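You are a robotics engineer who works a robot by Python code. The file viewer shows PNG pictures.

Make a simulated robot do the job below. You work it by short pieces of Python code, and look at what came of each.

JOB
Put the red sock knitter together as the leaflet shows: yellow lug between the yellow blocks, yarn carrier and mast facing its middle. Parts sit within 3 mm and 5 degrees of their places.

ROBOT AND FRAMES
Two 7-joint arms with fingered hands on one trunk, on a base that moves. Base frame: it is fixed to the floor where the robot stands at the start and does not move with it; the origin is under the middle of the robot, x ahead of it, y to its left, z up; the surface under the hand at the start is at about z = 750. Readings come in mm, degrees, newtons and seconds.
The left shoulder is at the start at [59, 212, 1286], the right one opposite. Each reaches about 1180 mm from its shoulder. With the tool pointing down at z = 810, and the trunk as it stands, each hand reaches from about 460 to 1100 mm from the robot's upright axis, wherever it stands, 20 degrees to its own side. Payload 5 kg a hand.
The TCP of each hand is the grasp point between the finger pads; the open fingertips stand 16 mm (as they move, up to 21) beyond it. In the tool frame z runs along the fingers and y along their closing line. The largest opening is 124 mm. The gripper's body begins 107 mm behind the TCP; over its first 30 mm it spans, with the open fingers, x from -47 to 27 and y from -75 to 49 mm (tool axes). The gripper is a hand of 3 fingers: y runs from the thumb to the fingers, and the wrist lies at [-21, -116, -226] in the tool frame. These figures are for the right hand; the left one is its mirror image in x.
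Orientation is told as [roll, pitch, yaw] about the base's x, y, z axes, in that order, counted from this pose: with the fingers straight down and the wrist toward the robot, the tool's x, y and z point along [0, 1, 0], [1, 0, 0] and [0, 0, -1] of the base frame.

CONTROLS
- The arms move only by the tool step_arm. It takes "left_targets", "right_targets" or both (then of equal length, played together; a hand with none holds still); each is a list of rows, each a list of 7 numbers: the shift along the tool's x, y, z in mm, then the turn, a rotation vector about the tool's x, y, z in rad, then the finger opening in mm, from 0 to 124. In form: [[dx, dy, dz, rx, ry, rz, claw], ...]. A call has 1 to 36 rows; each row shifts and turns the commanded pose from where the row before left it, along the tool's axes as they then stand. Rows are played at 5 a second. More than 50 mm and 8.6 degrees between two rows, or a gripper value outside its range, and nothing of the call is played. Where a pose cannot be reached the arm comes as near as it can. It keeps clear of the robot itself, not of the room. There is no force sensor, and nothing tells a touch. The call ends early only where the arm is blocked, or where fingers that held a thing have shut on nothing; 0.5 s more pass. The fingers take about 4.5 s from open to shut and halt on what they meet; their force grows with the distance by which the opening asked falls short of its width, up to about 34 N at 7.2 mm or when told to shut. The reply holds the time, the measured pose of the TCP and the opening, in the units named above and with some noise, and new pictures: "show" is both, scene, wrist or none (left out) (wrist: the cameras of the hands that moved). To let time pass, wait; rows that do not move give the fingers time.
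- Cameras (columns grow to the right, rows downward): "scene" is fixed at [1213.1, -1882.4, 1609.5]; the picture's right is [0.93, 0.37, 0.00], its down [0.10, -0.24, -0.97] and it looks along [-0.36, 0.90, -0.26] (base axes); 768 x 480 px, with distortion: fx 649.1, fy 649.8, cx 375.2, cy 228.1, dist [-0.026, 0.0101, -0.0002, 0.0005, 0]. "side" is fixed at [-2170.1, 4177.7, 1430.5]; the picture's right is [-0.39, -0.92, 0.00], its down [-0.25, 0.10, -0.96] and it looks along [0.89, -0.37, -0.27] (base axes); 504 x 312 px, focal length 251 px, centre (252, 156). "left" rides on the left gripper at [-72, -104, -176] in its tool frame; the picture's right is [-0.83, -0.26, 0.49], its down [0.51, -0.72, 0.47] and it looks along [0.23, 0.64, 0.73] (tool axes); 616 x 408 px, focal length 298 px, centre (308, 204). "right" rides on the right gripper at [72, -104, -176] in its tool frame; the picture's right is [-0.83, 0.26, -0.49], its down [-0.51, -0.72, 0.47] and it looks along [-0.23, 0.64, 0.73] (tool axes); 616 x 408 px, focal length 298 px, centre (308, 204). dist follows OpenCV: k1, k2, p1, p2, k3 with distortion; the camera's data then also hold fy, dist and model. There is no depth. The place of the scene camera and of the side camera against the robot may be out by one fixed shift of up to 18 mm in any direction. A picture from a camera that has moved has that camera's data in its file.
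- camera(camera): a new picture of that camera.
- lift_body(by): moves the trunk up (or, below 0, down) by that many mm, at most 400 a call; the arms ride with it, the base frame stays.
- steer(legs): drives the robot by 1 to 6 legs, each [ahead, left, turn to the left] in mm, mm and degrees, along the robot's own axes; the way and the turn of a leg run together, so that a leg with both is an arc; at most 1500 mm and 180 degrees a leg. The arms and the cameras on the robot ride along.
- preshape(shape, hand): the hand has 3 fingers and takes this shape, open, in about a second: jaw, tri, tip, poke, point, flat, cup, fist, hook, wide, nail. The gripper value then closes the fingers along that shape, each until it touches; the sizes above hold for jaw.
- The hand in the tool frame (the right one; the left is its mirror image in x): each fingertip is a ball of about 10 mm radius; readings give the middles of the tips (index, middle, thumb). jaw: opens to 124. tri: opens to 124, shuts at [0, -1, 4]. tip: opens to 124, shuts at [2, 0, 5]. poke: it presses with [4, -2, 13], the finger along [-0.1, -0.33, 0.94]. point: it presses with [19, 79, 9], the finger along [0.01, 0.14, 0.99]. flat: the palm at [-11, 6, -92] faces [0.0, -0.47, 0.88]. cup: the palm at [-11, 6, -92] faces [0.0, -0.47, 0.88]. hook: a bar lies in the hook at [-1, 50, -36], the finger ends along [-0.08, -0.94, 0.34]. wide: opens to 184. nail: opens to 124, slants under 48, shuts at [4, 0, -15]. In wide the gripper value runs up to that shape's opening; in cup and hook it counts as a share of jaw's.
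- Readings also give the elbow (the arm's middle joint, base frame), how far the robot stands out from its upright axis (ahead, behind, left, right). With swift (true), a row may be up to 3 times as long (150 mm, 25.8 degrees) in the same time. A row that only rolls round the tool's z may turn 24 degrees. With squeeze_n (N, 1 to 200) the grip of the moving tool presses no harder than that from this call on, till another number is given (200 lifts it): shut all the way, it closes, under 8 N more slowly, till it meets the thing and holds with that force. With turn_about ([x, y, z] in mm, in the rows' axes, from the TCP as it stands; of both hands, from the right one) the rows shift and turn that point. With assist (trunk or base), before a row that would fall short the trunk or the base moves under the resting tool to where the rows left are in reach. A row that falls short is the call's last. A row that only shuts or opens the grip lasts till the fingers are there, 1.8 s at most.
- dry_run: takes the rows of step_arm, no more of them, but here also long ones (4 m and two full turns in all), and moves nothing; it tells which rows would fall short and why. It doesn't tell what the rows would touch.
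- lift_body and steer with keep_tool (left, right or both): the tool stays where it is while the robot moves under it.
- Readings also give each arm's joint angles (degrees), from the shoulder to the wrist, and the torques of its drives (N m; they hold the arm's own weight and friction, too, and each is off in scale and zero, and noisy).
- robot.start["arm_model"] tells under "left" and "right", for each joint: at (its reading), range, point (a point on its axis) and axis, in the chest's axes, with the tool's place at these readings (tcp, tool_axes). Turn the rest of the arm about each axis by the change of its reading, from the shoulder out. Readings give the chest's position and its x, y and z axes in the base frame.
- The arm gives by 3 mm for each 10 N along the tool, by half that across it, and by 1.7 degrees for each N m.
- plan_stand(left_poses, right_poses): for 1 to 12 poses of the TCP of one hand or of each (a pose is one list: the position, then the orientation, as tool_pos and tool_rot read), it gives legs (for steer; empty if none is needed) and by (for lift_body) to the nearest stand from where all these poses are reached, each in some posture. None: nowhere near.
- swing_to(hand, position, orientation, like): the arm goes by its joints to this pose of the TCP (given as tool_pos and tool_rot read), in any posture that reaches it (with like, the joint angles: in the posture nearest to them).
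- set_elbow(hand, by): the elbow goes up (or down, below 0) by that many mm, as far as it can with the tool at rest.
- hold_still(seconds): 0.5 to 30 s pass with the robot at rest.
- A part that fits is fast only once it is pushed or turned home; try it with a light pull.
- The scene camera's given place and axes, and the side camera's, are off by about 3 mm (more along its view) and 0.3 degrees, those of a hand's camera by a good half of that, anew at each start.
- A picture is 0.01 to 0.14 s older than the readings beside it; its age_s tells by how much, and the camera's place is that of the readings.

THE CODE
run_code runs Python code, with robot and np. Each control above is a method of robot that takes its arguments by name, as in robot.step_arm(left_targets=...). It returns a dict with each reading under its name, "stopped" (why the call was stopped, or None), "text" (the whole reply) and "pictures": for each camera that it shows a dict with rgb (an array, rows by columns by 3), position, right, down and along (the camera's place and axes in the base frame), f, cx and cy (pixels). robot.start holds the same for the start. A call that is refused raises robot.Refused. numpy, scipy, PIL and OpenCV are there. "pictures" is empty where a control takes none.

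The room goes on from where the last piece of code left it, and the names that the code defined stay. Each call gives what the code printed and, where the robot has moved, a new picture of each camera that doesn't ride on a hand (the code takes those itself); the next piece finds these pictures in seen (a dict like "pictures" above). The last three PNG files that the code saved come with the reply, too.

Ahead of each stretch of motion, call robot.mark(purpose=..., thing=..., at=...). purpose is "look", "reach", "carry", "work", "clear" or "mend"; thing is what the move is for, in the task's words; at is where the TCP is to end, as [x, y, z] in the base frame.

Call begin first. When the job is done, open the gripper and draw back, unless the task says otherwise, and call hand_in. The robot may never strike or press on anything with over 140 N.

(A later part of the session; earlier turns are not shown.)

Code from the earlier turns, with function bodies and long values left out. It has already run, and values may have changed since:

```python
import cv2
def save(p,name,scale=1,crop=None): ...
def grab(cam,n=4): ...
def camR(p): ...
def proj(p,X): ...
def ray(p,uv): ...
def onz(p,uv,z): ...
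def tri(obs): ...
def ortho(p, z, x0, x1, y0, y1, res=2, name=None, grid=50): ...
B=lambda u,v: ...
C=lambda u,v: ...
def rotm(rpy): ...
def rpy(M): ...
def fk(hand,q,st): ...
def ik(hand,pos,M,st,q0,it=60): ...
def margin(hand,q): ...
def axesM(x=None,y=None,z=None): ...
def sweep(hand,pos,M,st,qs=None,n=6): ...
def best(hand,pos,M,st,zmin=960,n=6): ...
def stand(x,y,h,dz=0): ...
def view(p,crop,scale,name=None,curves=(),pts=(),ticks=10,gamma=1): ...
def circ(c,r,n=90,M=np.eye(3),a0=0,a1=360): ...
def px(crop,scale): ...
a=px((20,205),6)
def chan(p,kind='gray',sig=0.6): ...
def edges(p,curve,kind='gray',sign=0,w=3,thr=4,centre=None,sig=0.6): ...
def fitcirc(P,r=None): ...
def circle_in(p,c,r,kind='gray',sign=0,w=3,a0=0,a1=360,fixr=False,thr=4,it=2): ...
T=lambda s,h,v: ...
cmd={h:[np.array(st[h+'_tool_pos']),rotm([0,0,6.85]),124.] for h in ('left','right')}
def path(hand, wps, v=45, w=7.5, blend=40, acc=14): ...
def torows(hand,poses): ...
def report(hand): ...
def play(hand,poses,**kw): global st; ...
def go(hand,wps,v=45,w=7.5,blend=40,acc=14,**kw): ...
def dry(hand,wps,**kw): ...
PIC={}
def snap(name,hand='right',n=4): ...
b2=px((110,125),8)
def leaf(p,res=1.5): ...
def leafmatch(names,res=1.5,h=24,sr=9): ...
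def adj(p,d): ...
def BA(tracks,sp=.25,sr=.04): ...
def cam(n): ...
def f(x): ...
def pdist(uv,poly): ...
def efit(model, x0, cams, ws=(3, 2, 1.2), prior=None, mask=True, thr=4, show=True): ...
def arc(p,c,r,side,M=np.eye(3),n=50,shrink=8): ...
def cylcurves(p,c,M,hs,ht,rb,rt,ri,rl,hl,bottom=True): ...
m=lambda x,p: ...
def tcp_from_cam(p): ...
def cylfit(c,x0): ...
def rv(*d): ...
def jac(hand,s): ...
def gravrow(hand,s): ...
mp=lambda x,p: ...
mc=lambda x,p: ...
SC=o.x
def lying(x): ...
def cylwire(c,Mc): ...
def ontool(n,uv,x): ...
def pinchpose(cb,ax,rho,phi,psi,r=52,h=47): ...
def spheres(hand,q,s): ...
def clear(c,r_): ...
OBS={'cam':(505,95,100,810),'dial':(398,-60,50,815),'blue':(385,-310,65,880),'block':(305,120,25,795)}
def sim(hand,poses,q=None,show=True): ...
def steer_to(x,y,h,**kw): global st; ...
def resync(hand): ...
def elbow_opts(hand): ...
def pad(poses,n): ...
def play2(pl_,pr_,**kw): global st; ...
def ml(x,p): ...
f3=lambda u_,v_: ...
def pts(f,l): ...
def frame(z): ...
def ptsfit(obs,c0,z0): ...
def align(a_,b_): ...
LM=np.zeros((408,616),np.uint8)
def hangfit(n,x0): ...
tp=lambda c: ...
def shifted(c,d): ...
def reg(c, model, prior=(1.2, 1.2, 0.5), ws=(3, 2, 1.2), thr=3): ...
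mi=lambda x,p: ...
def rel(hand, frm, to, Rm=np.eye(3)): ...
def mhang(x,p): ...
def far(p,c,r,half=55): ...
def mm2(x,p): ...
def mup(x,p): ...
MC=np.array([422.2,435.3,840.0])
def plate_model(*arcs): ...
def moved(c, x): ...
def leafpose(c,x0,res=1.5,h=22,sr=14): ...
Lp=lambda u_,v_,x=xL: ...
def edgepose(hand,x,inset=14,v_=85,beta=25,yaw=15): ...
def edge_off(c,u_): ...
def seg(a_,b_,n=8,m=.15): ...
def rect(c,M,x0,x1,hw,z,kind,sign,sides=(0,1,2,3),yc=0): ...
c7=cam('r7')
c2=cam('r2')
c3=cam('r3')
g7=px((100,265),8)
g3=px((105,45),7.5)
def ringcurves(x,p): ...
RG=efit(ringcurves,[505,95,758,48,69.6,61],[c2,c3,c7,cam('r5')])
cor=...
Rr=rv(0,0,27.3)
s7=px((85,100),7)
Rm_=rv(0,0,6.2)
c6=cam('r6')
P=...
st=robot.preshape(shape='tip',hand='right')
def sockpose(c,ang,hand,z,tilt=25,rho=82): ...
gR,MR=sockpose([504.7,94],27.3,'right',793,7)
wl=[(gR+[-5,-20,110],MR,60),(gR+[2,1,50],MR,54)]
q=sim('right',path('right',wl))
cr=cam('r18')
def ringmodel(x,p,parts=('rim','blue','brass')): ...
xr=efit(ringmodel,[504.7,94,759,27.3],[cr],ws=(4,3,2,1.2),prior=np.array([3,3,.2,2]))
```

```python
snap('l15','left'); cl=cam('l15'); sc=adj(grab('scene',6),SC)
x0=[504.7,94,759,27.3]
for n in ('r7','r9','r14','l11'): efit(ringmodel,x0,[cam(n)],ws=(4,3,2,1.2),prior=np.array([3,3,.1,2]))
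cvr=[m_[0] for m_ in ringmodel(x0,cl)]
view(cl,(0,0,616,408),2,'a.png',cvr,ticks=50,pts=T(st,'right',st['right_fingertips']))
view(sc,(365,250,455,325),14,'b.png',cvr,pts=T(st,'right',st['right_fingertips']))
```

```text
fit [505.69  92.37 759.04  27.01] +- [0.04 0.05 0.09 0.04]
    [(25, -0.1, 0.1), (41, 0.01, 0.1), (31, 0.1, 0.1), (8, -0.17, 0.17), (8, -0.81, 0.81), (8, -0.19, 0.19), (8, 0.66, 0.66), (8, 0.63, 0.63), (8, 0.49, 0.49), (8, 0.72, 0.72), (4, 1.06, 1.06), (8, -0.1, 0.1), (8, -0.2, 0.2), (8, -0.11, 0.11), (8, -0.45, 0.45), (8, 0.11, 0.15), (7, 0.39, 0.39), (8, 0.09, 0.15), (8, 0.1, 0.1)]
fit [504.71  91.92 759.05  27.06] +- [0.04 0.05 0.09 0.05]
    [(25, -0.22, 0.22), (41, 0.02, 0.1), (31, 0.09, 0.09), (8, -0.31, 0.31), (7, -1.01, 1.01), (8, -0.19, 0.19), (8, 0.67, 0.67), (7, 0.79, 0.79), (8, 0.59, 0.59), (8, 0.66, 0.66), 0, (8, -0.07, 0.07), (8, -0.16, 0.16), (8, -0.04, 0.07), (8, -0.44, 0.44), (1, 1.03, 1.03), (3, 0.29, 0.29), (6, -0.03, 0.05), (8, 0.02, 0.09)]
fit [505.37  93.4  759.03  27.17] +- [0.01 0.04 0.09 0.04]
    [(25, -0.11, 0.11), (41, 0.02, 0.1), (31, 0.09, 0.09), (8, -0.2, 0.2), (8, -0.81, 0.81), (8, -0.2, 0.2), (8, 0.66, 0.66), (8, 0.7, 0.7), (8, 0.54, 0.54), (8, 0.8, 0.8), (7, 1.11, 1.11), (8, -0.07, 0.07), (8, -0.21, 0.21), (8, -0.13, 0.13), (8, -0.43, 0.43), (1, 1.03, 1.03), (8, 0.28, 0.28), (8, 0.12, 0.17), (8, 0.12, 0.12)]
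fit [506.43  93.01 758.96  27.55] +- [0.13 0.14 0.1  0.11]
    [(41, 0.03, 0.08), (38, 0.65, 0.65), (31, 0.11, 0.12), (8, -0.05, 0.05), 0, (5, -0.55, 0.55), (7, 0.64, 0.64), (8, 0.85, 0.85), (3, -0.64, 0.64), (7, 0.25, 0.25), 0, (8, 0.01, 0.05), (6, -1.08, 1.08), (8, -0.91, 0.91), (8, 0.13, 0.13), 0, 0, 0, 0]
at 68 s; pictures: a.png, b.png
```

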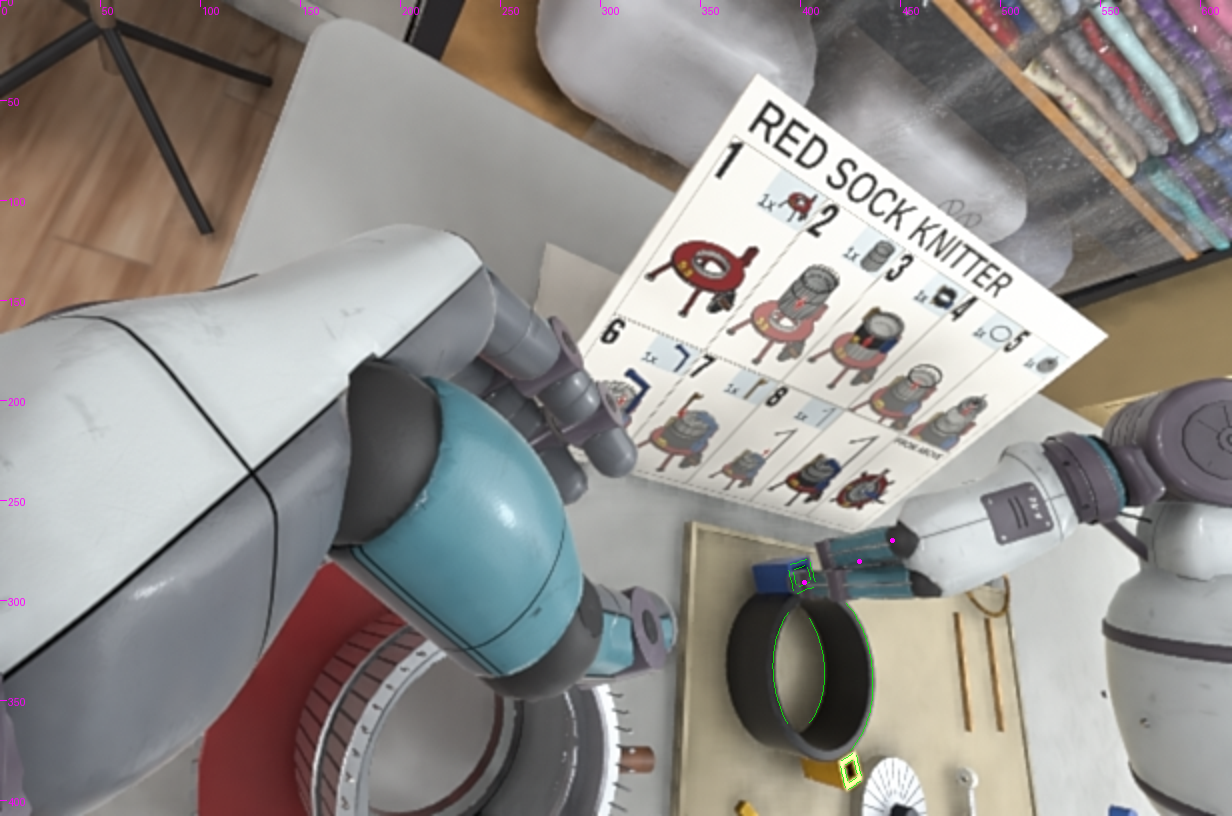

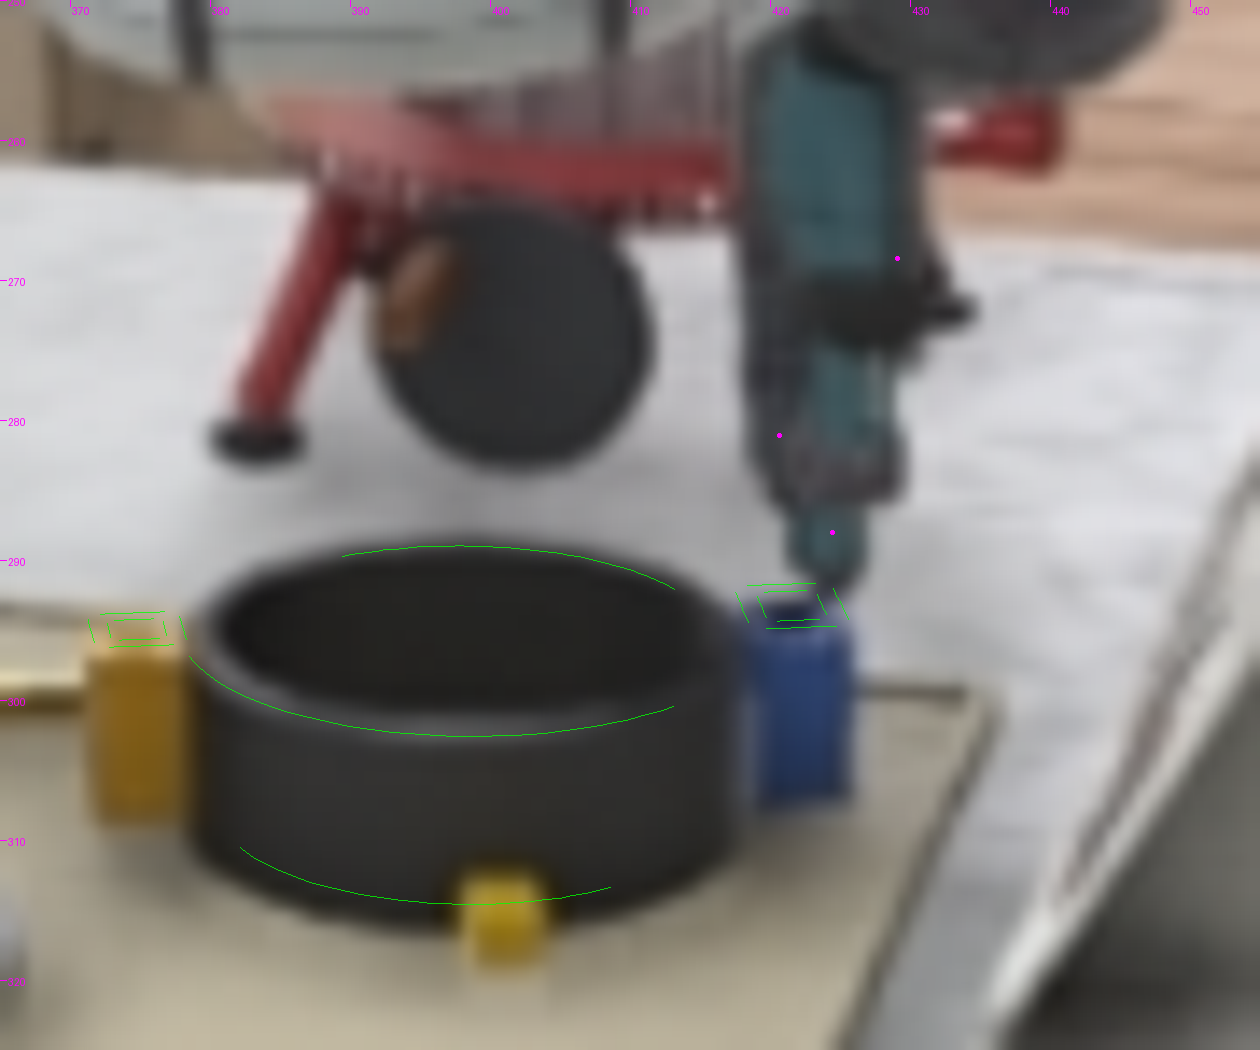

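```python
eR=np.array([-.6,-1.5,-.5]); c0r=np.array([505.3,93.2])
gR,MR=sockpose(c0r,27.2,'right',794,7); gR-=eR
go('right',[(gR,MR,50)],v=16,acc=6)
play('right',[(gR,MR,0)])
robot.mark(purpose='work',thing='cam ring',at=sockpose([525,38],-83.8,'right',794,25)[0].tolist())
def swivel(t):
    p_,M_=sockpose(c0r+np.array([20,-55])*t,27.2-111*t,'right',795.5,7+18*t); return (p_-eR,M_,0)
ps_=[swivel(t) for t in [.015,.05,.1,.16,.22,.28,.34,.39,.425,.44]]; sim('right',ps_); play('right',ps_)
snap('r19'); cr=cam('r19'); t=.44
xr=efit(ringmodel,np.r_[c0r+np.array([20,-55])*t,759,27.2-111*t],[cr],ws=(8,5,3,2,1.2),prior=np.array([10,10,.2,10]))
print('planned',c0r+np.array([20,-55])*t,27.2-111*t)
view(cr,(0,100,420,408),3.5,'a.png',[m_[0] for m_ in ringmodel(xr,cr)],ticks=50,pts=T(st,'right',st['right_fingertips']))
```

```text
right t 69.6 stopped None pos [580.4 131.3 797.7] err [ 0.25 -1.56 -0.65] rot [7.3, 0.0, 117.1] roterr [-0.14  0.27 -0.1 ] w 51.6
   tips [[0.8, 35.1, 4.6], [-13.0, -4.0, -57.1], [-0.6, -35.8, 2.5]] q [77.2, 23.3, -42.2, 49.3, 82.2, -100.2, -92.2] elbow [251.0, -71.7, 1044.5] tau [64.24, 4.75, 8.34, 15.34, 1.35, -0.73, 0.21]
right t 71.5 stopped None pos [580.3 131.3 797.5] err [ 0.15 -1.56 -0.85] rot [7.3, 0.0, 117.1] roterr [-0.14  0.27 -0.1 ] w 23.8
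   tips [[1.8, 19.9, 6.3], [-13.1, -4.4, -62.8], [0.4, -24.5, 3.4]] q [77.2, 23.3, -42.2, 49.4, 82.2, -100.2, -92.1] elbow [251.0, -71.7, 1044.5] tau [66.24, 5.02, 9.39, 15.17, 1.44, -0.92, 0.11]
q [ 66.67  34.26 -30.76  60.7   83.01 -82.56 -52.62] margin 32 elbow [ 185.79 -167.2  1016.52] wrist [ 623.19  -97.15 1012.09]
   {('tips', 'table'): (28, 9), ('tips', 'cam'): (-22, 0), ('knuck', 'cam'): (13, 2), ('thumb', 'cam'): (31, 1), ('knuck', 'leaflet'): (35, 8)}
right t 74.5 stopped None pos [592.6  38.6 798.3] err [-0.18 -0.92 -1.31] rot [14.6, 0.1, 68.4] roterr [-0.21 -0.26  0.04] w 22.6
   tips [[1.8, 19.9, 6.3], [-13.0, -3.7, -70.6], [-1.6, -22.1, 3.1]] q [66.7, 34.9, -31.3, 61.5, 83.4, -82.2, -52.3] elbow [183.5, -168.6, 1014.3] tau [59.65, 12.05, 11.75, 17.57, 2.58, 0.11, 0.58]
fit [510.99  61.82 758.56 -28.2 ] +- [0.06 0.05 0.09 0.08]
    [(39, -0.11, 0.19), (41, 0.1, 0.2), (27, 0.79, 0.79), 0, 0, (1, -0.21, 0.21), (1, 0.7, 0.7), (1, -1.09, 1.09), 0, 0, 0, (4, -0.03, 0.45), (2, -0.55, 0.55), 0, 0, (5, 0.12, 0.58), (1, 0.3, 0.3), 0, 0]
planned [514.1  69. ] -21.640000000000004
at 75 s; pictures: scene, side, a.png
```

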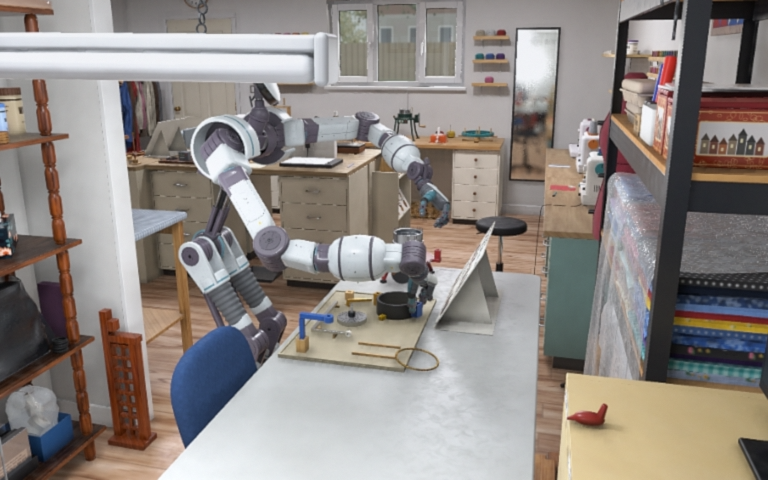

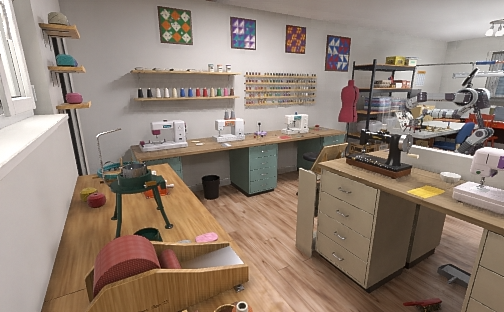

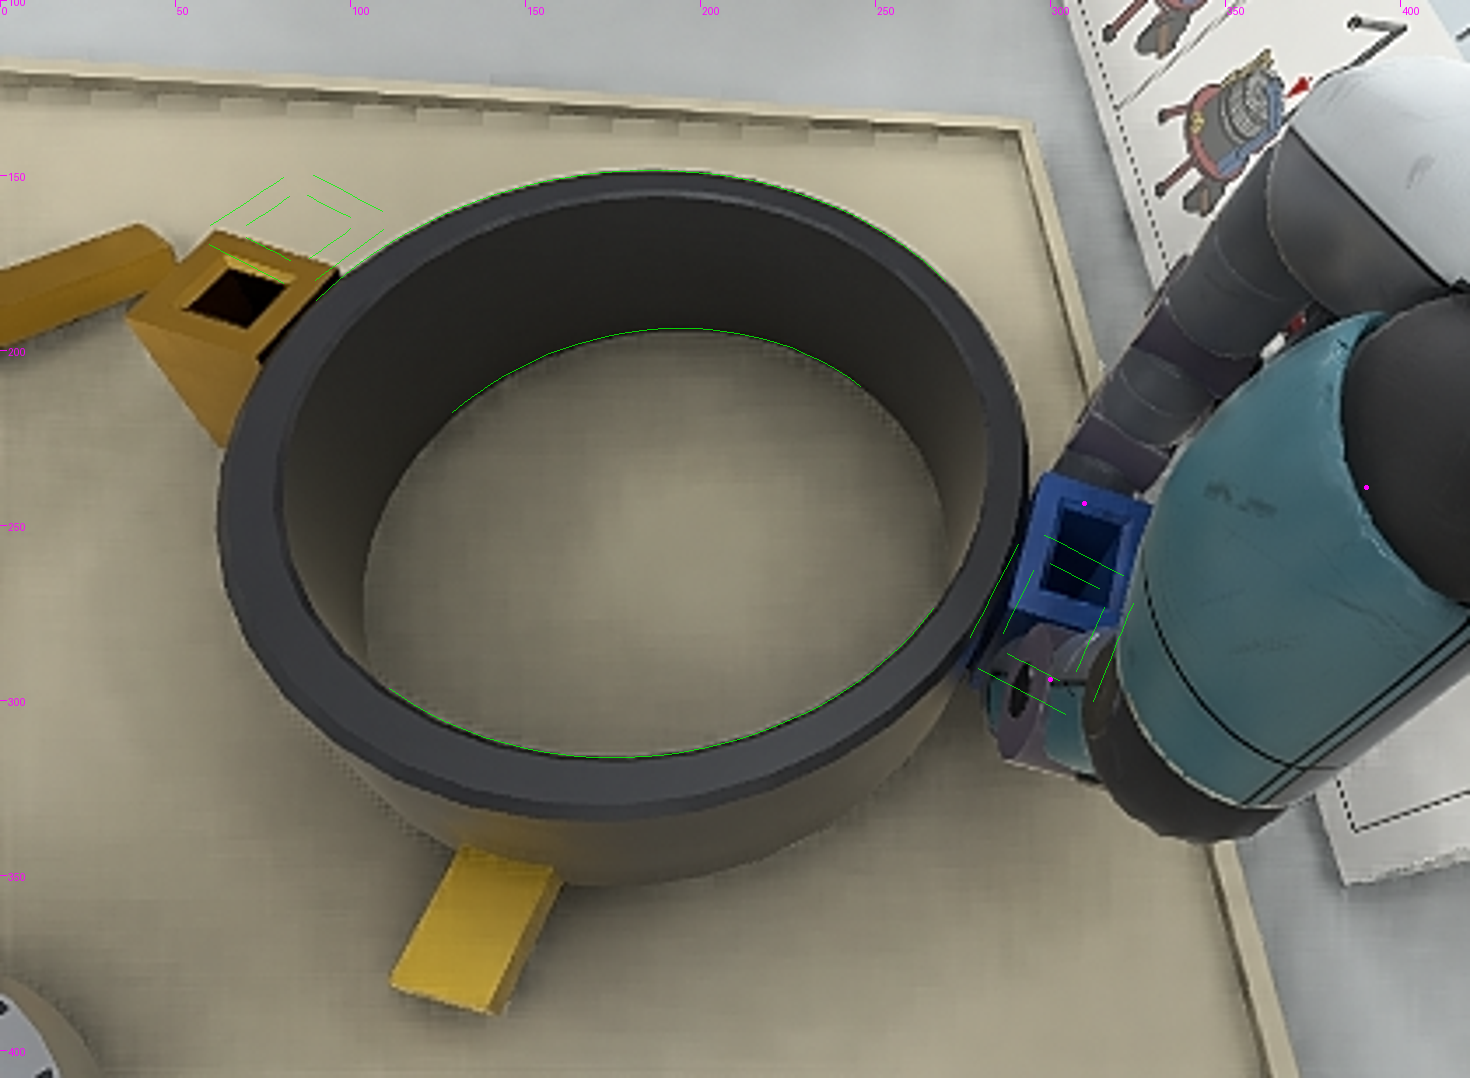

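```python
xr=efit(ringmodel,[511,62,759,-16],[cr],ws=(5,3,2,1.2),prior=np.array([10,10,.2,10]))
st=robot.preshape(shape='tip',hand='left'); cmd['left'][2]=124.; print(st['left_fingertips'])
OBS['cam']=(520,40,100,810)
gL,ML=sockpose([520,38],-81,'left',794,25)
wl=[(gL+[0,90,170],ML,60),(gL+[0,22,55],ML,48)]
pl_=path('left',wl,v=38,acc=10); sim('left',pl_)
ps_=[swivel(t) for t in [.455,.49,.54,.6,.66,.72,.78,.84,.9,.95,.985,1]]; sim('right',ps_)
play2(pl_,ps_)
snap('r20'); snap('l16','left'); cr=cam('r20'); cl=cam('l16'); cl['mask']=LM
xr=efit(ringmodel,[517.5,37.5,759,-78.5],[cr],ws=(8,5,3,2,1.2),prior=np.array([10,10,.2,10]))
xrl=efit(ringmodel,xr,[cl],ws=(5,3,2,1.2),prior=np.array([10,10,.2,10]))
view(cr,(0,100,420,408),3,'a.png',[m_[0] for m_ in ringmodel(xr,cr)],ticks=50,pts=T(st,'right',st['right_fingertips']))
view(cl,(196,100,616,408),3,'b.png',[m_[0] for m_ in ringmodel(xrl,cl)],ticks=50,pts=T(st,'left',st['left_fingertips']))
print(tcp_from_cam(PIC['r20'])[0]-cmd['right'][0],tcp_from_cam(PIC['l16'])[0]-cmd['left'][0])
```

```text
fit [510.97  61.82 758.51 -15.97] +- [0.06 0.05 0.08 0.05]
    [(39, -0.13, 0.17), (41, 0.07, 0.2), (29, 0.76, 0.76), 0, 0, 0, 0, 0, 0, (2, 1.02, 1.02), 0, (8, 0.06, 0.11), (2, -0.77, 0.77), (8, 0.27, 0.27), (5, 0.63, 0.64), (7, 0.55, 0.55), 0, 0, 0]
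[[-0.1, 72.1, 2.9], [13.5, -3.0, -54.6], [0.1, -71.1, 3.3]]
q [ 113.38   13.24 -120.41   97.73   33.18  -47.3   128.94] margin 27 elbow [ 262.82  604.65 1271.14] wrist [ 374.39  238.66 1047.63]
   {('tips', 'cyl'): (38, 1), ('tips', 'cam'): (20, 12)}
q [ 36.67  49.64 -15.5   93.64  64.78 -52.32  17.86] margin 50 elbow [   6.98 -294.56  985.42] wrist [ 432.27 -170.93  994.62]
   {('tips', 'table'): (27, 4), ('tips', 'cam'): (-22, 0), ('knuck', 'leaflet'): (35, 0), ('knuck', 'cam'): (10, 3), ('thumb', 'cam'): (27, 6), ('fore', 'blue'): (37, 7), ('thumb', 'dial'): (37, 11)}
left t 79.3 stopped None pos [505.3 143.6 850.8] err [-1.47  0.04 -1.4 ] rot [-24.9, 0.0, 9.0] roterr [ 0.1   0.02 -0.  ] w 46.3
   tips [[-0.1, 32.5, 4.9], [12.8, -3.9, -58.0], [-0.7, -35.1, 2.9]] q [109.9, 14.9, -116.1, 97.6, 32.9, -49.5, 124.5] elbow [255.1, 616.7, 1247.2] tau [43.29, -2.29, 19.8, 0.08, -0.92, 0.25, 0.09]
right t 79.3 stopped None pos [535.  -45.8 798.7] err [-0.04 -1.4  -0.5 ] rot [24.9, 0.0, 6.3] roterr [-0.1  -0.01  0.1 ] w 22.6
   tips [[1.8, 19.9, 6.3], [-13.0, -3.7, -70.6], [3.1, -22.9, 2.9]] q [36.9, 50.1, -16.1, 93.5, 65.2, -52.1, 17.9] elbow [7.6, -298.1, 991.4] tau [39.13, 24.36, 14.57, 16.65, 1.38, 1.94, 0.42]
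fit [520.01  38.67 758.7  -80.98] +- [0.07 0.08 0.12 0.07]
    [(16, 0.81, 0.9), (25, -0.04, 0.36), (17, 0.0, 0.4), (7, 0.19, 0.29), 0, (3, -0.89, 0.89), (6, 0.28, 0.54), (8, -0.01, 0.1), (5, 0.5, 0.5), (1, 1.03, 1.03), (7, 0.42, 0.42), 0, (5, -0.11, 0.18), (1, -0.41, 0.41), (4, 0.18, 0.24), 0, (1, 0.68, 0.68), (2, 1.04, 1.04), 0]
fit [525.43  39.4  759.28 -84.82] +- [0.08 0.08 0.13 0.04]
    [(30, -0.17, 0.17), (28, 0.02, 0.64), (31, 0.06, 0.07), (8, -0.73, 0.73), (8, -0.64, 0.64), (8, -0.48, 0.48), (8, -0.06, 0.06), (8, 0.02, 0.17), 0, 0, (6, 0.94, 0.94), (8, -0.2, 0.2), 0, (8, 0.04, 0.05), 0, (7, 0.95, 0.95), 0, (1, 0.45, 0.45), (7, -0.23, 0.23)]
[-0.95 -0.6  -0.25] [-0.92 -0.88 -0.51]
at 79 s; pictures: scene, side, a.png, b.png
```

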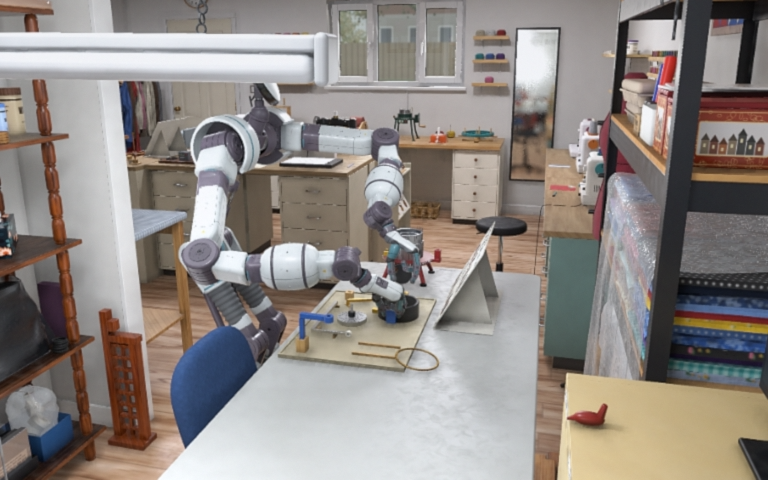

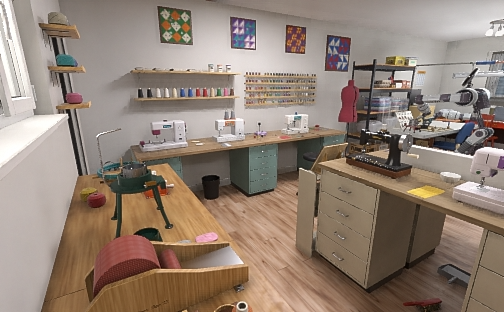

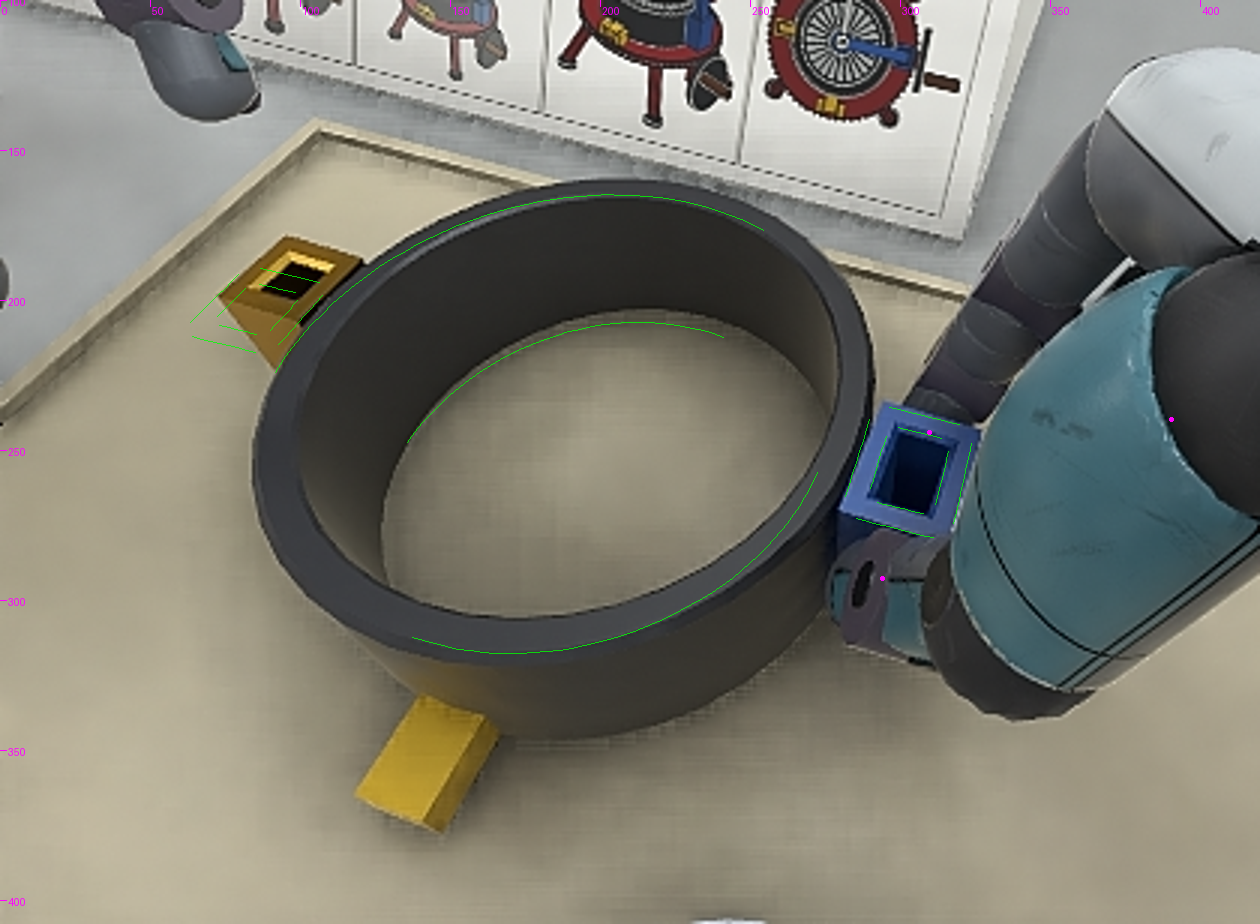

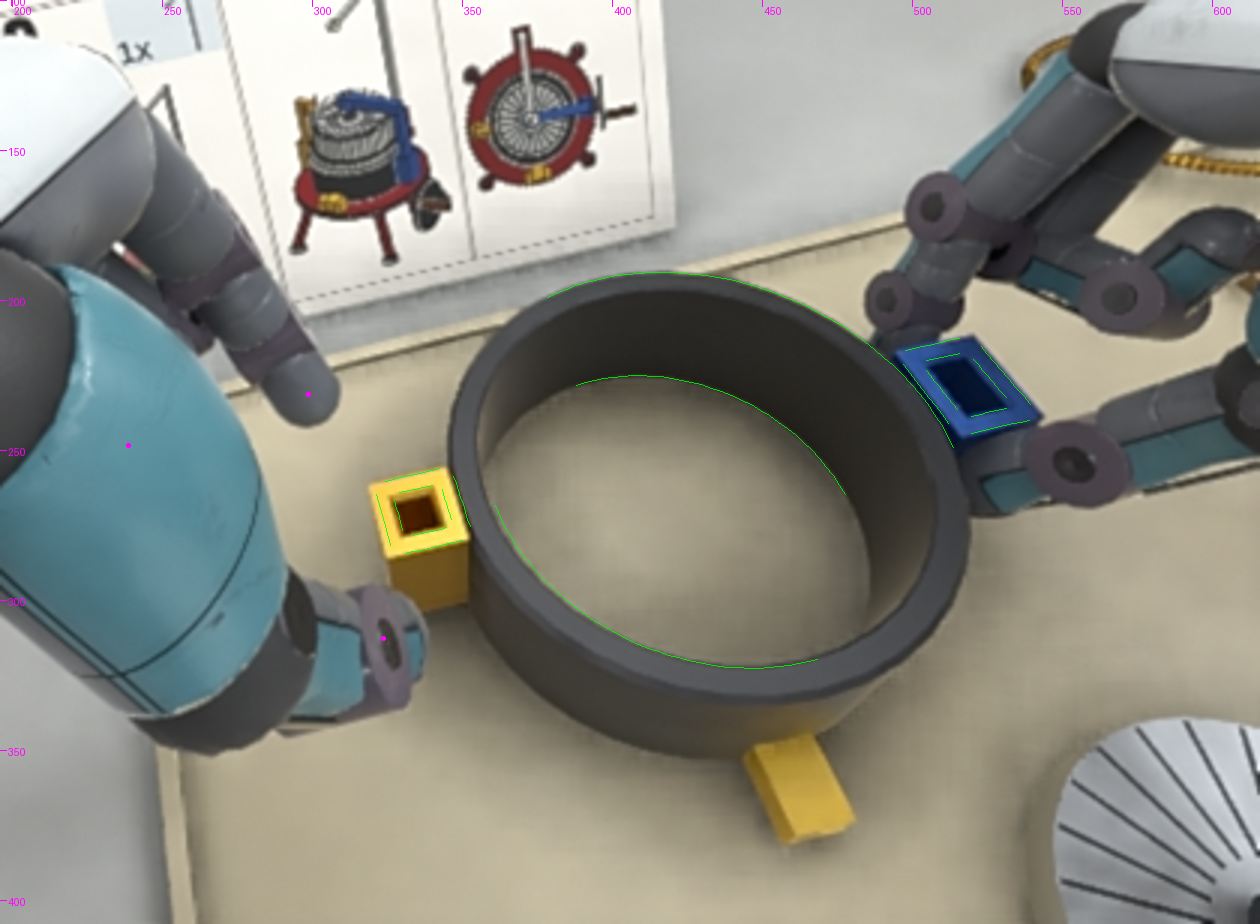

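```python
xr=efit(ringmodel,xrl,[cr],ws=(3,2,1.2),prior=np.array([10,10,.2,10]))
eL=np.array([-.9,-.9,-.6])
gL,ML=sockpose(xrl[:2],xrl[3],'left',795,25,rho=82.5); gL-=eL
robot.mark(purpose='reach',thing='cam ring',at=gL.tolist())
go('left',[(gL+[0,8,22],ML,44),(gL,ML,42)],v=18,acc=7,blend=10)
play('left',[(gL,ML,0)])
robot.mark(purpose='carry',thing='cam ring',at=sockpose(MC,-83.8,'right',876,25)[0].tolist())
def both(frm,wps,**kw):
    # move both hands rigidly: frm is the held point now, wps a list of (place, turn)
    keep=cmd.get('obj'); cmd['obj']=[np.array(frm,float),np.eye(3),0]; pp=path('obj',wps,**kw)
    return [[(*rel(h,frm,p_,M_),cmd[h][2]) for p_,M_,_ in pp] for h in ('left','right')]
c_=np.array([525.4,39.4,759.])
play2(*both(c_,[(c_+[0,0,18],np.eye(3))],v=7,acc=4))
def ringfit(nr,nl,x0,ws=(5,3,2,1.2)):
    cr=cam(nr); cl=cam(nl); cl['mask']=LM; pri=np.array([5,5,5,3,3,3])
    return efit(ringmodel,x0,[cr],ws=ws,prior=pri),efit(ringmodel,x0,[cl],ws=ws,prior=pri),cr,cl
snap('r21'); snap('l17','left'); xa,xb,cr,cl=ringfit('r21','l17',[525.4,39.4,776,-84.8,0,0])
view(cr,(0,100,420,408),3,'a.png',[m_[0] for m_ in ringmodel(xa,cr)],ticks=50,pts=T(st,'right',st['right_fingertips']))
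view(cl,(196,100,616,408),3,'b.png',[m_[0] for m_ in ringmodel(xb,cl)],ticks=50,pts=T(st,'left',st['left_fingertips']))
def tips_in(n,h,x):
    q_,M_=tcp_from_cam(PIC[n]); Mr=rv(x[4],x[5],0)@rv(0,0,x[3]); print(h,[(Mr.T@(q_+M_@t_-x[:3])).round(1) for t_ in np.array(PIC[n]['st'][h+'_fingertips'])[[0,2]]])
tips_in('r21','right',xa); tips_in('l17','left',xb)
```

```text
fit [525.55  38.92 759.11 -84.92] +- [0.07 0.07 0.1  0.04]
    [(15, -0.73, 0.73), 0, (31, -0.13, 0.18), (7, -0.09, 0.09), 0, (7, -0.81, 0.81), (8, 0.07, 0.1), (8, -0.19, 0.19), 0, (1, -1.01, 1.01), (8, -0.13, 0.13), (8, -0.07, 0.1), (8, -0.22, 0.22), (8, 0.27, 0.27), (8, 0.47, 0.47), (6, 0.63, 0.63), (7, 0.03, 0.03), 0, 0]
left t 80.9 stopped None pos [517.3 125.4 799. ] err [-1.34  0.35  0.2 ] rot [-24.9, 0.1, 5.3] roterr [0.09 0.11 0.12] w 42.1
   tips [[-0.8, 31.5, 4.6], [12.9, -4.7, -55.6], [-0.2, -33.5, 4.1]] q [105.7, 11.7, -117.4, 90.3, 30.7, -43.7, 121.8] elbow [258.7, 591.6, 1212.3] tau [42.82, -2.9, 19.76, 0.12, -0.84, 0.35, 0.11]
left t 82.8 stopped None pos [517.2 125.4 798.6] err [-1.44  0.35 -0.2 ] rot [-24.9, 0.1, 5.4] roterr [0.09 0.11 0.22] w 15.9
   tips [[-2.9, 15.4, 5.0], [13.1, -4.9, -64.7], [-1.2, -20.2, 3.5]] q [105.6, 11.7, -117.3, 90.3, 30.7, -43.8, 121.9] elbow [261.4, 592.3, 1209.3] tau [43.99, -3.11, 20.35, 0.48, -1.07, 0.45, 0.14]
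left t 84.8 stopped None pos [517.6 125.  816.8] err [-1.04 -0.05 -0.  ] rot [-24.9, 0.1, 5.4] roterr [0.09 0.11 0.22] w 15.8
   tips [[-2.9, 15.4, 5.0], [13.1, -3.9, -70.3], [-1.2, -20.2, 3.5]] q [107.1, 12.0, -117.1, 91.5, 32.2, -44.2, 121.4] elbow [260.5, 594.1, 1226.5] tau [44.23, -2.07, 20.26, -1.0, -1.16, 0.39, 0.13]
right t 84.8 stopped None pos [533.6 -44.6 816.8] err [-1.44 -0.2  -0.4 ] rot [25.1, 0.2, 5.9] roterr [ 0.08  0.21 -0.3 ] w 22.1
   tips [[1.8, 19.9, 6.3], [-13.0, -3.7, -70.6], [1.4, -22.7, 2.3]] q [37.0, 51.0, -15.6, 95.0, 65.0, -53.3, 19.7] elbow [6.4, -303.3, 996.9] tau [37.78, 24.49, 15.02, 17.29, 1.11, 1.62, 0.05]
fit [527.17  40.17 774.18 -83.53   1.19  -0.65] +- [0.15 0.17 0.28 0.07 0.13 0.08]
    [0, (4, 0.19, 0.32), (31, -0.04, 0.18), (7, -0.13, 0.13), 0, 0, (8, 0.07, 0.21), (8, 0.18, 0.18), (6, 0.36, 0.36), (5, 0.68, 0.68), (8, 0.11, 0.11), (7, -0.18, 0.18), (6, -0.08, 0.25), (8, 0.06, 0.1), (6, -1.1, 1.1), (7, 0.23, 0.23), 0, 0, 0]
fit [523.22  40.66 779.2  -85.11  -0.78   0.17] +- [0.1  0.09 0.14 0.06 0.07 0.06]
    [(30, -0.09, 0.14), (41, -0.03, 0.13), (31, 0.02, 0.11), (8, -0.76, 0.76), (8, 0.07, 0.07), (8, -0.21, 0.36), (8, -0.23, 0.24), (8, 0.09, 0.19), 0, 0, (8, 0.62, 0.62), (1, 1.33, 1.33), (8, -0.21, 0.21), (4, 0.19, 0.19), (4, -0.15, 0.15), 0, (6, 0.99, 0.99), 0, (3, 0.6, 0.6)]
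right [array([81. , 17.9, 40.7]), array([ 82.6, -24.6,  44.9])]
left [array([-79. ,  16.1,  36.2]), array([-80.9, -19.5,  36.8])]
at 85 s; pictures: scene, side, a.png, b.png
```

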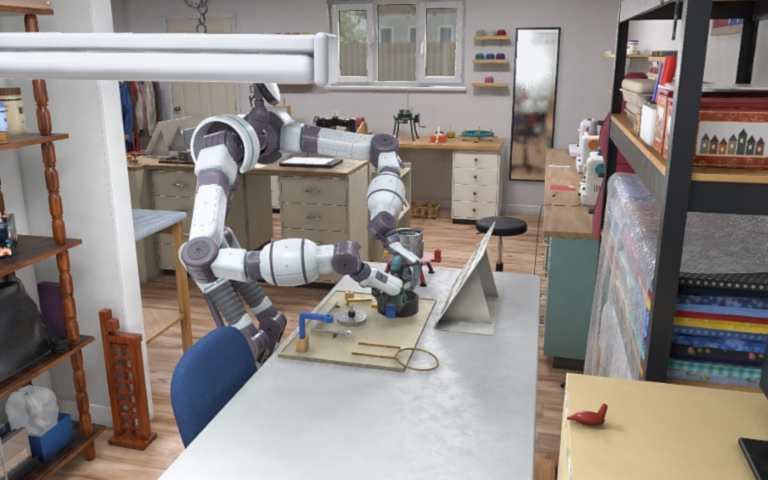

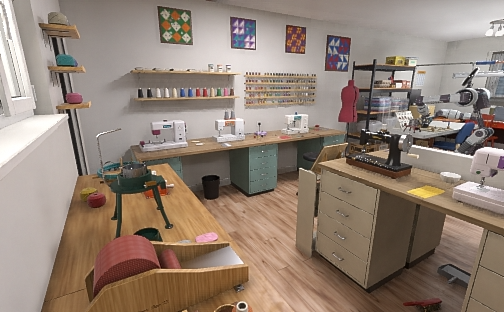

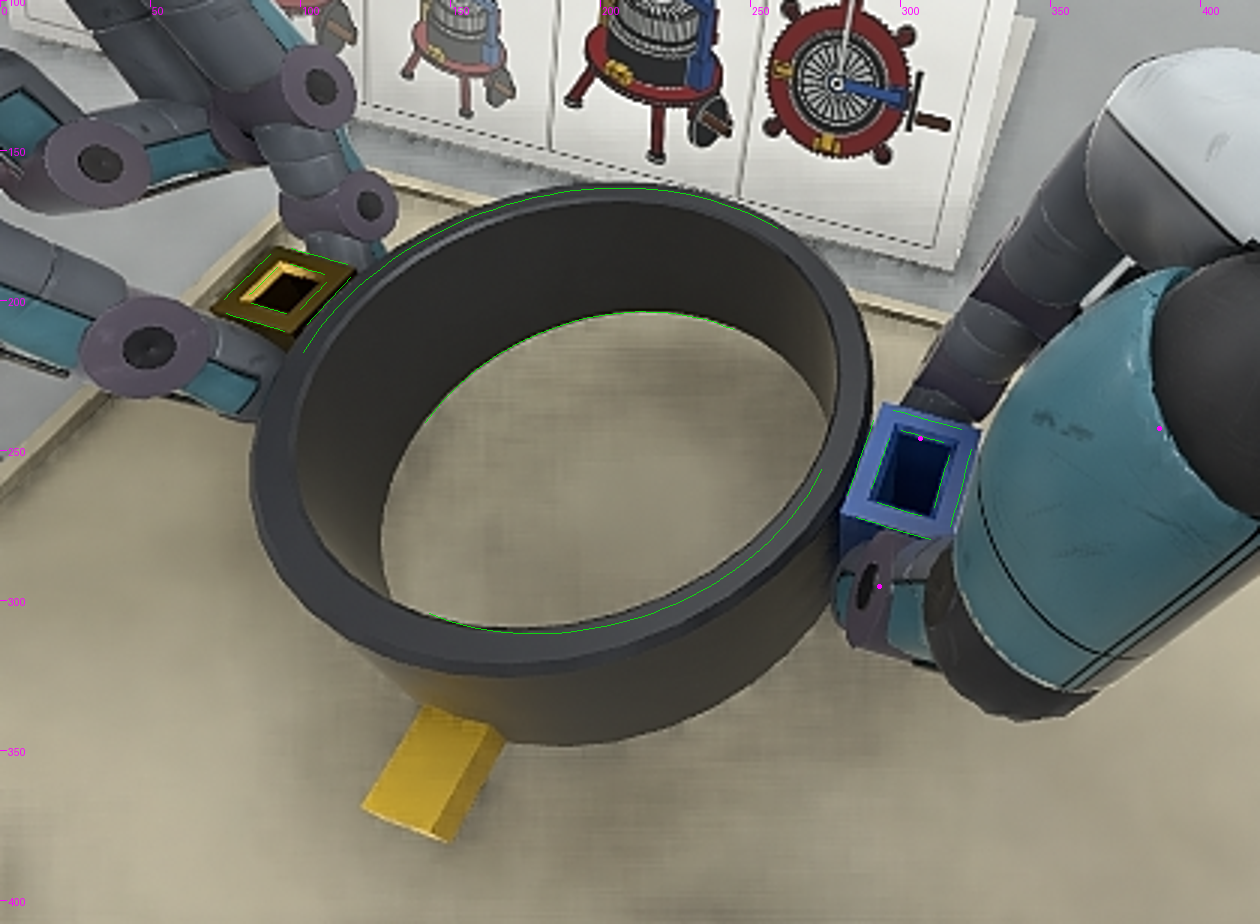

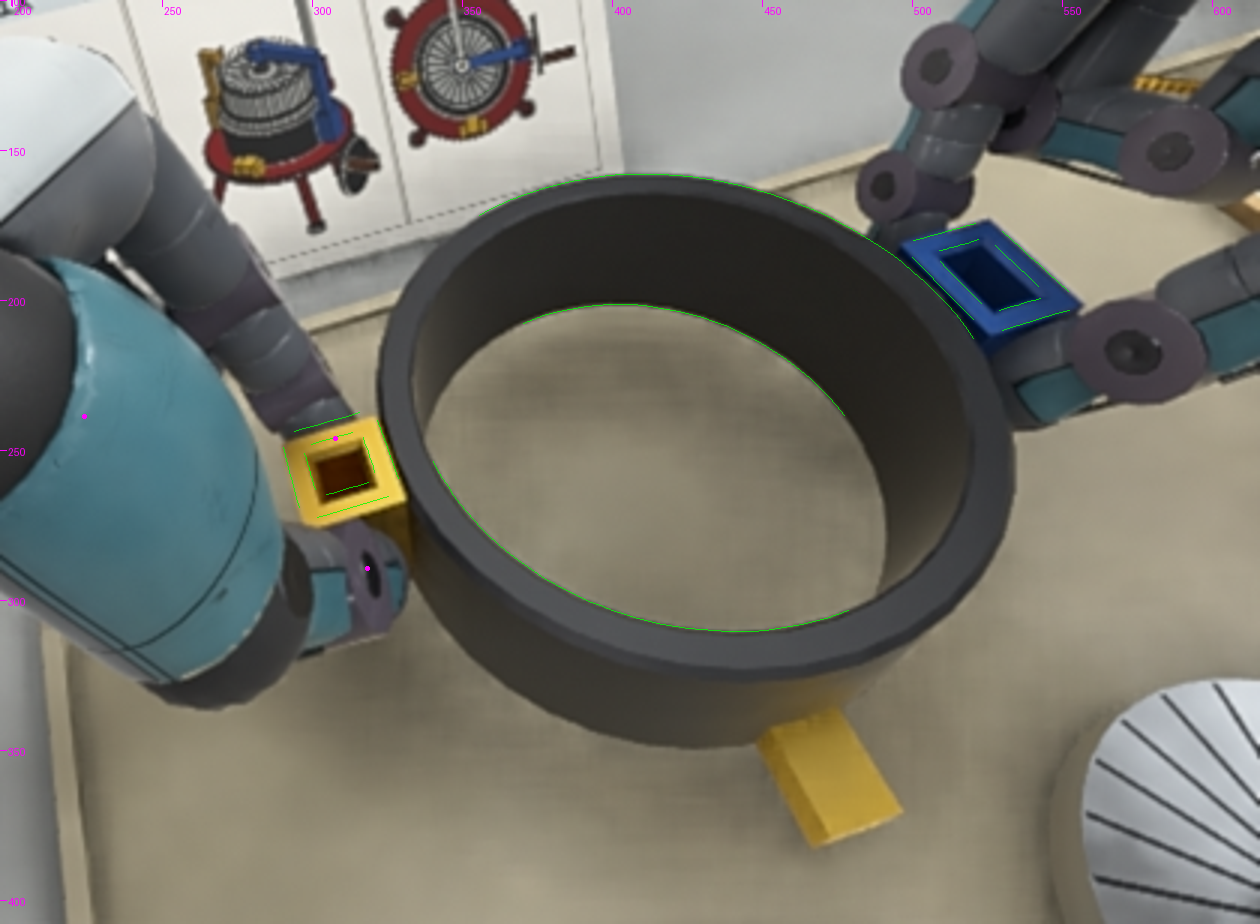

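```python
RD=np.array([70.0,47.5,60.7,48.5,60.7,1.0, 51,69,93.4,15.1, 69.8,92.4,11.4, 90,7,11, 70,0.5])
def ringmodel(x,p,parts=('rim','in','low','blue','brass','lug'),D=None):
    D=RD if D is None else D
    c=np.array(x[:3]); M=(rv(x[4],x[5],0) if len(x)>4 else np.eye(3))@rv(0,0,x[3]); up=M[:,2]; o=[]
    d=M.T@(p['position']-c); az=np.degrees(np.arctan2(d[1],d[0]))
    if 'rim' in parts: o+=[(circ(c+D[1]*up,D[0],40,M,az+140,az+220),'gray',1,c+D[1]*up),(circ(c+D[3]*up,D[2],40,M,az-45,az+45),'gray',-1,c+D[3]*up)]
    if 'in' in parts: o+=[(circ(c+D[5]*up,D[4],40,M,az+110,az+250),'gray',-1,c)]
    if 'low' in parts: o+=[(circ(c+D[17]*up,D[16],40,M,az-50,az+50),'gray',1,c)]
    if 'blue' in parts: o+=rect(c,M,D[7],D[8],D[9],D[6],'b',-1)
    if 'brass' in parts: o+=rect(c,M,-D[11],-D[10],D[12],D[6],'yellow',-1)
    if 'lug' in parts: o+=rect(c,M@rv(0,0,-90),72,D[13],D[14],D[15],'yellow',-1,(0,1,2))
    return o
ns=['r21','l17','r20','l16','r19']; cs=[cam(n) for n in ns]
HM2=np.zeros((408,616),np.uint8); cv2.fillPoly(HM2,[np.array([(616,0),(366,100),(330,215),(326,245),(316,279),(285,277),(275,295),(282,320),(340,345),(420,310),(466,408),(616,408)],np.int32)],1)
for i,c in enumerate(cs): c['id']=i; c['mask']=HM2 if c['hand']=='right' else HM2[:,::-1]
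X0=[[524.5,39.6,777,-84.3,0,0],[524.5,39.6,777,-84.5,0,0],[525.5,39,759,-84.9,0,0],[525.4,39.4,759,-84.8,0,0],[511,61.8,759,-16,0,0]]
mj=lambda x,p:ringmodel(x[6*p['id']:][:6],p,D=x[30:])
xj=efit(mj,np.r_[np.ravel(X0),RD],cs,ws=(3,2,1.2),prior=np.r_[np.tile([1.5,1.5,1,2,1,1],2),np.tile([1.5,1.5,.2,2,.3,.3],3),np.ones(18)*.7],show=False)
print(xj[:30].reshape(5,6)); print(xj[30:]); RD=xj[30:]
view(cs[0],(0,100,420,408),3,'a.png',[m_[0] for m_ in mj(xj,cs[0])],ticks=50)
view(cs[1],(196,100,616,408),3,'b.png',[m_[0] for m_ in mj(xj,cs[1])],ticks=50)
c_=(xj[:3]+xj[6:9])/2; Rc_=rv(0,0,-83.8-(xj[3]+xj[9])/2)
wl=[(c_+[-10,30,90],Rc_),([455,290,985],Rc_),([422.2,435.3,985],Rc_),([422.2,435.3,958],Rc_)]
pl_,pr_=both(c_,wl,v=28,acc=5,blend=40); print(len(pl_)); sim('left',pl_); sim('right',pr_)
print(robot.dry_run(left_targets=torows('left',pl_),right_targets=torows('right',pr_))['text'])
```

```text
[[525.45  39.3  778.71 -84.28  -0.95  -0.26]
 [524.06  40.08 778.18 -84.51  -1.07  -0.25]
 [525.93  40.31 759.46 -85.1   -0.8    0.28]
 [525.96  39.58 758.98 -85.22  -0.95   0.39]
 [511.25  61.68 758.61 -16.76  -0.18  -0.41]]
[69.16 49.17 60.87 49.16 60.77  0.54 50.18 70.71 93.79 15.55 69.56 92.67 11.64 91.64  8.09 12.16 70.43  0.28]
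24
q [ 136.91   60.99 -132.44  120.59   54.2   -30.13   87.81] margin 15 elbow [  -6.65  901.2  1370.31] wrist [ 288.46  623.01 1191.77]
   {('tips', 'cam'): (-11, 0), ('knuck', 'cam'): (34, 0), ('tips', 'cyl'): (34, 23)}
q [ 59.91  26.83 -38.93 120.77  32.49 -86.13  63.09] margin 23 elbow [ 161.95 -110.55  956.33] wrist [ 331.87  223.79 1192.14]
   {('tips', 'cam'): (-10, 0), ('knuck', 'cam'): (33, 0), ('tips', 'cyl'): (34, 23)}
every row is in reach
left fingertips at the last pose, as now bent (base frame): [[431.0, 518.0, 993.0], [406.0, 562.0, 1055.0], [395.0, 517.0, 994.0]]
right fingertips at the last pose, as now bent (base frame): [[455.0, 357.0, 993.0], [436.0, 309.0, 1056.0], [411.0, 350.0, 994.0]]
at 85 s; pictures: scene, side, a.png, b.png
```

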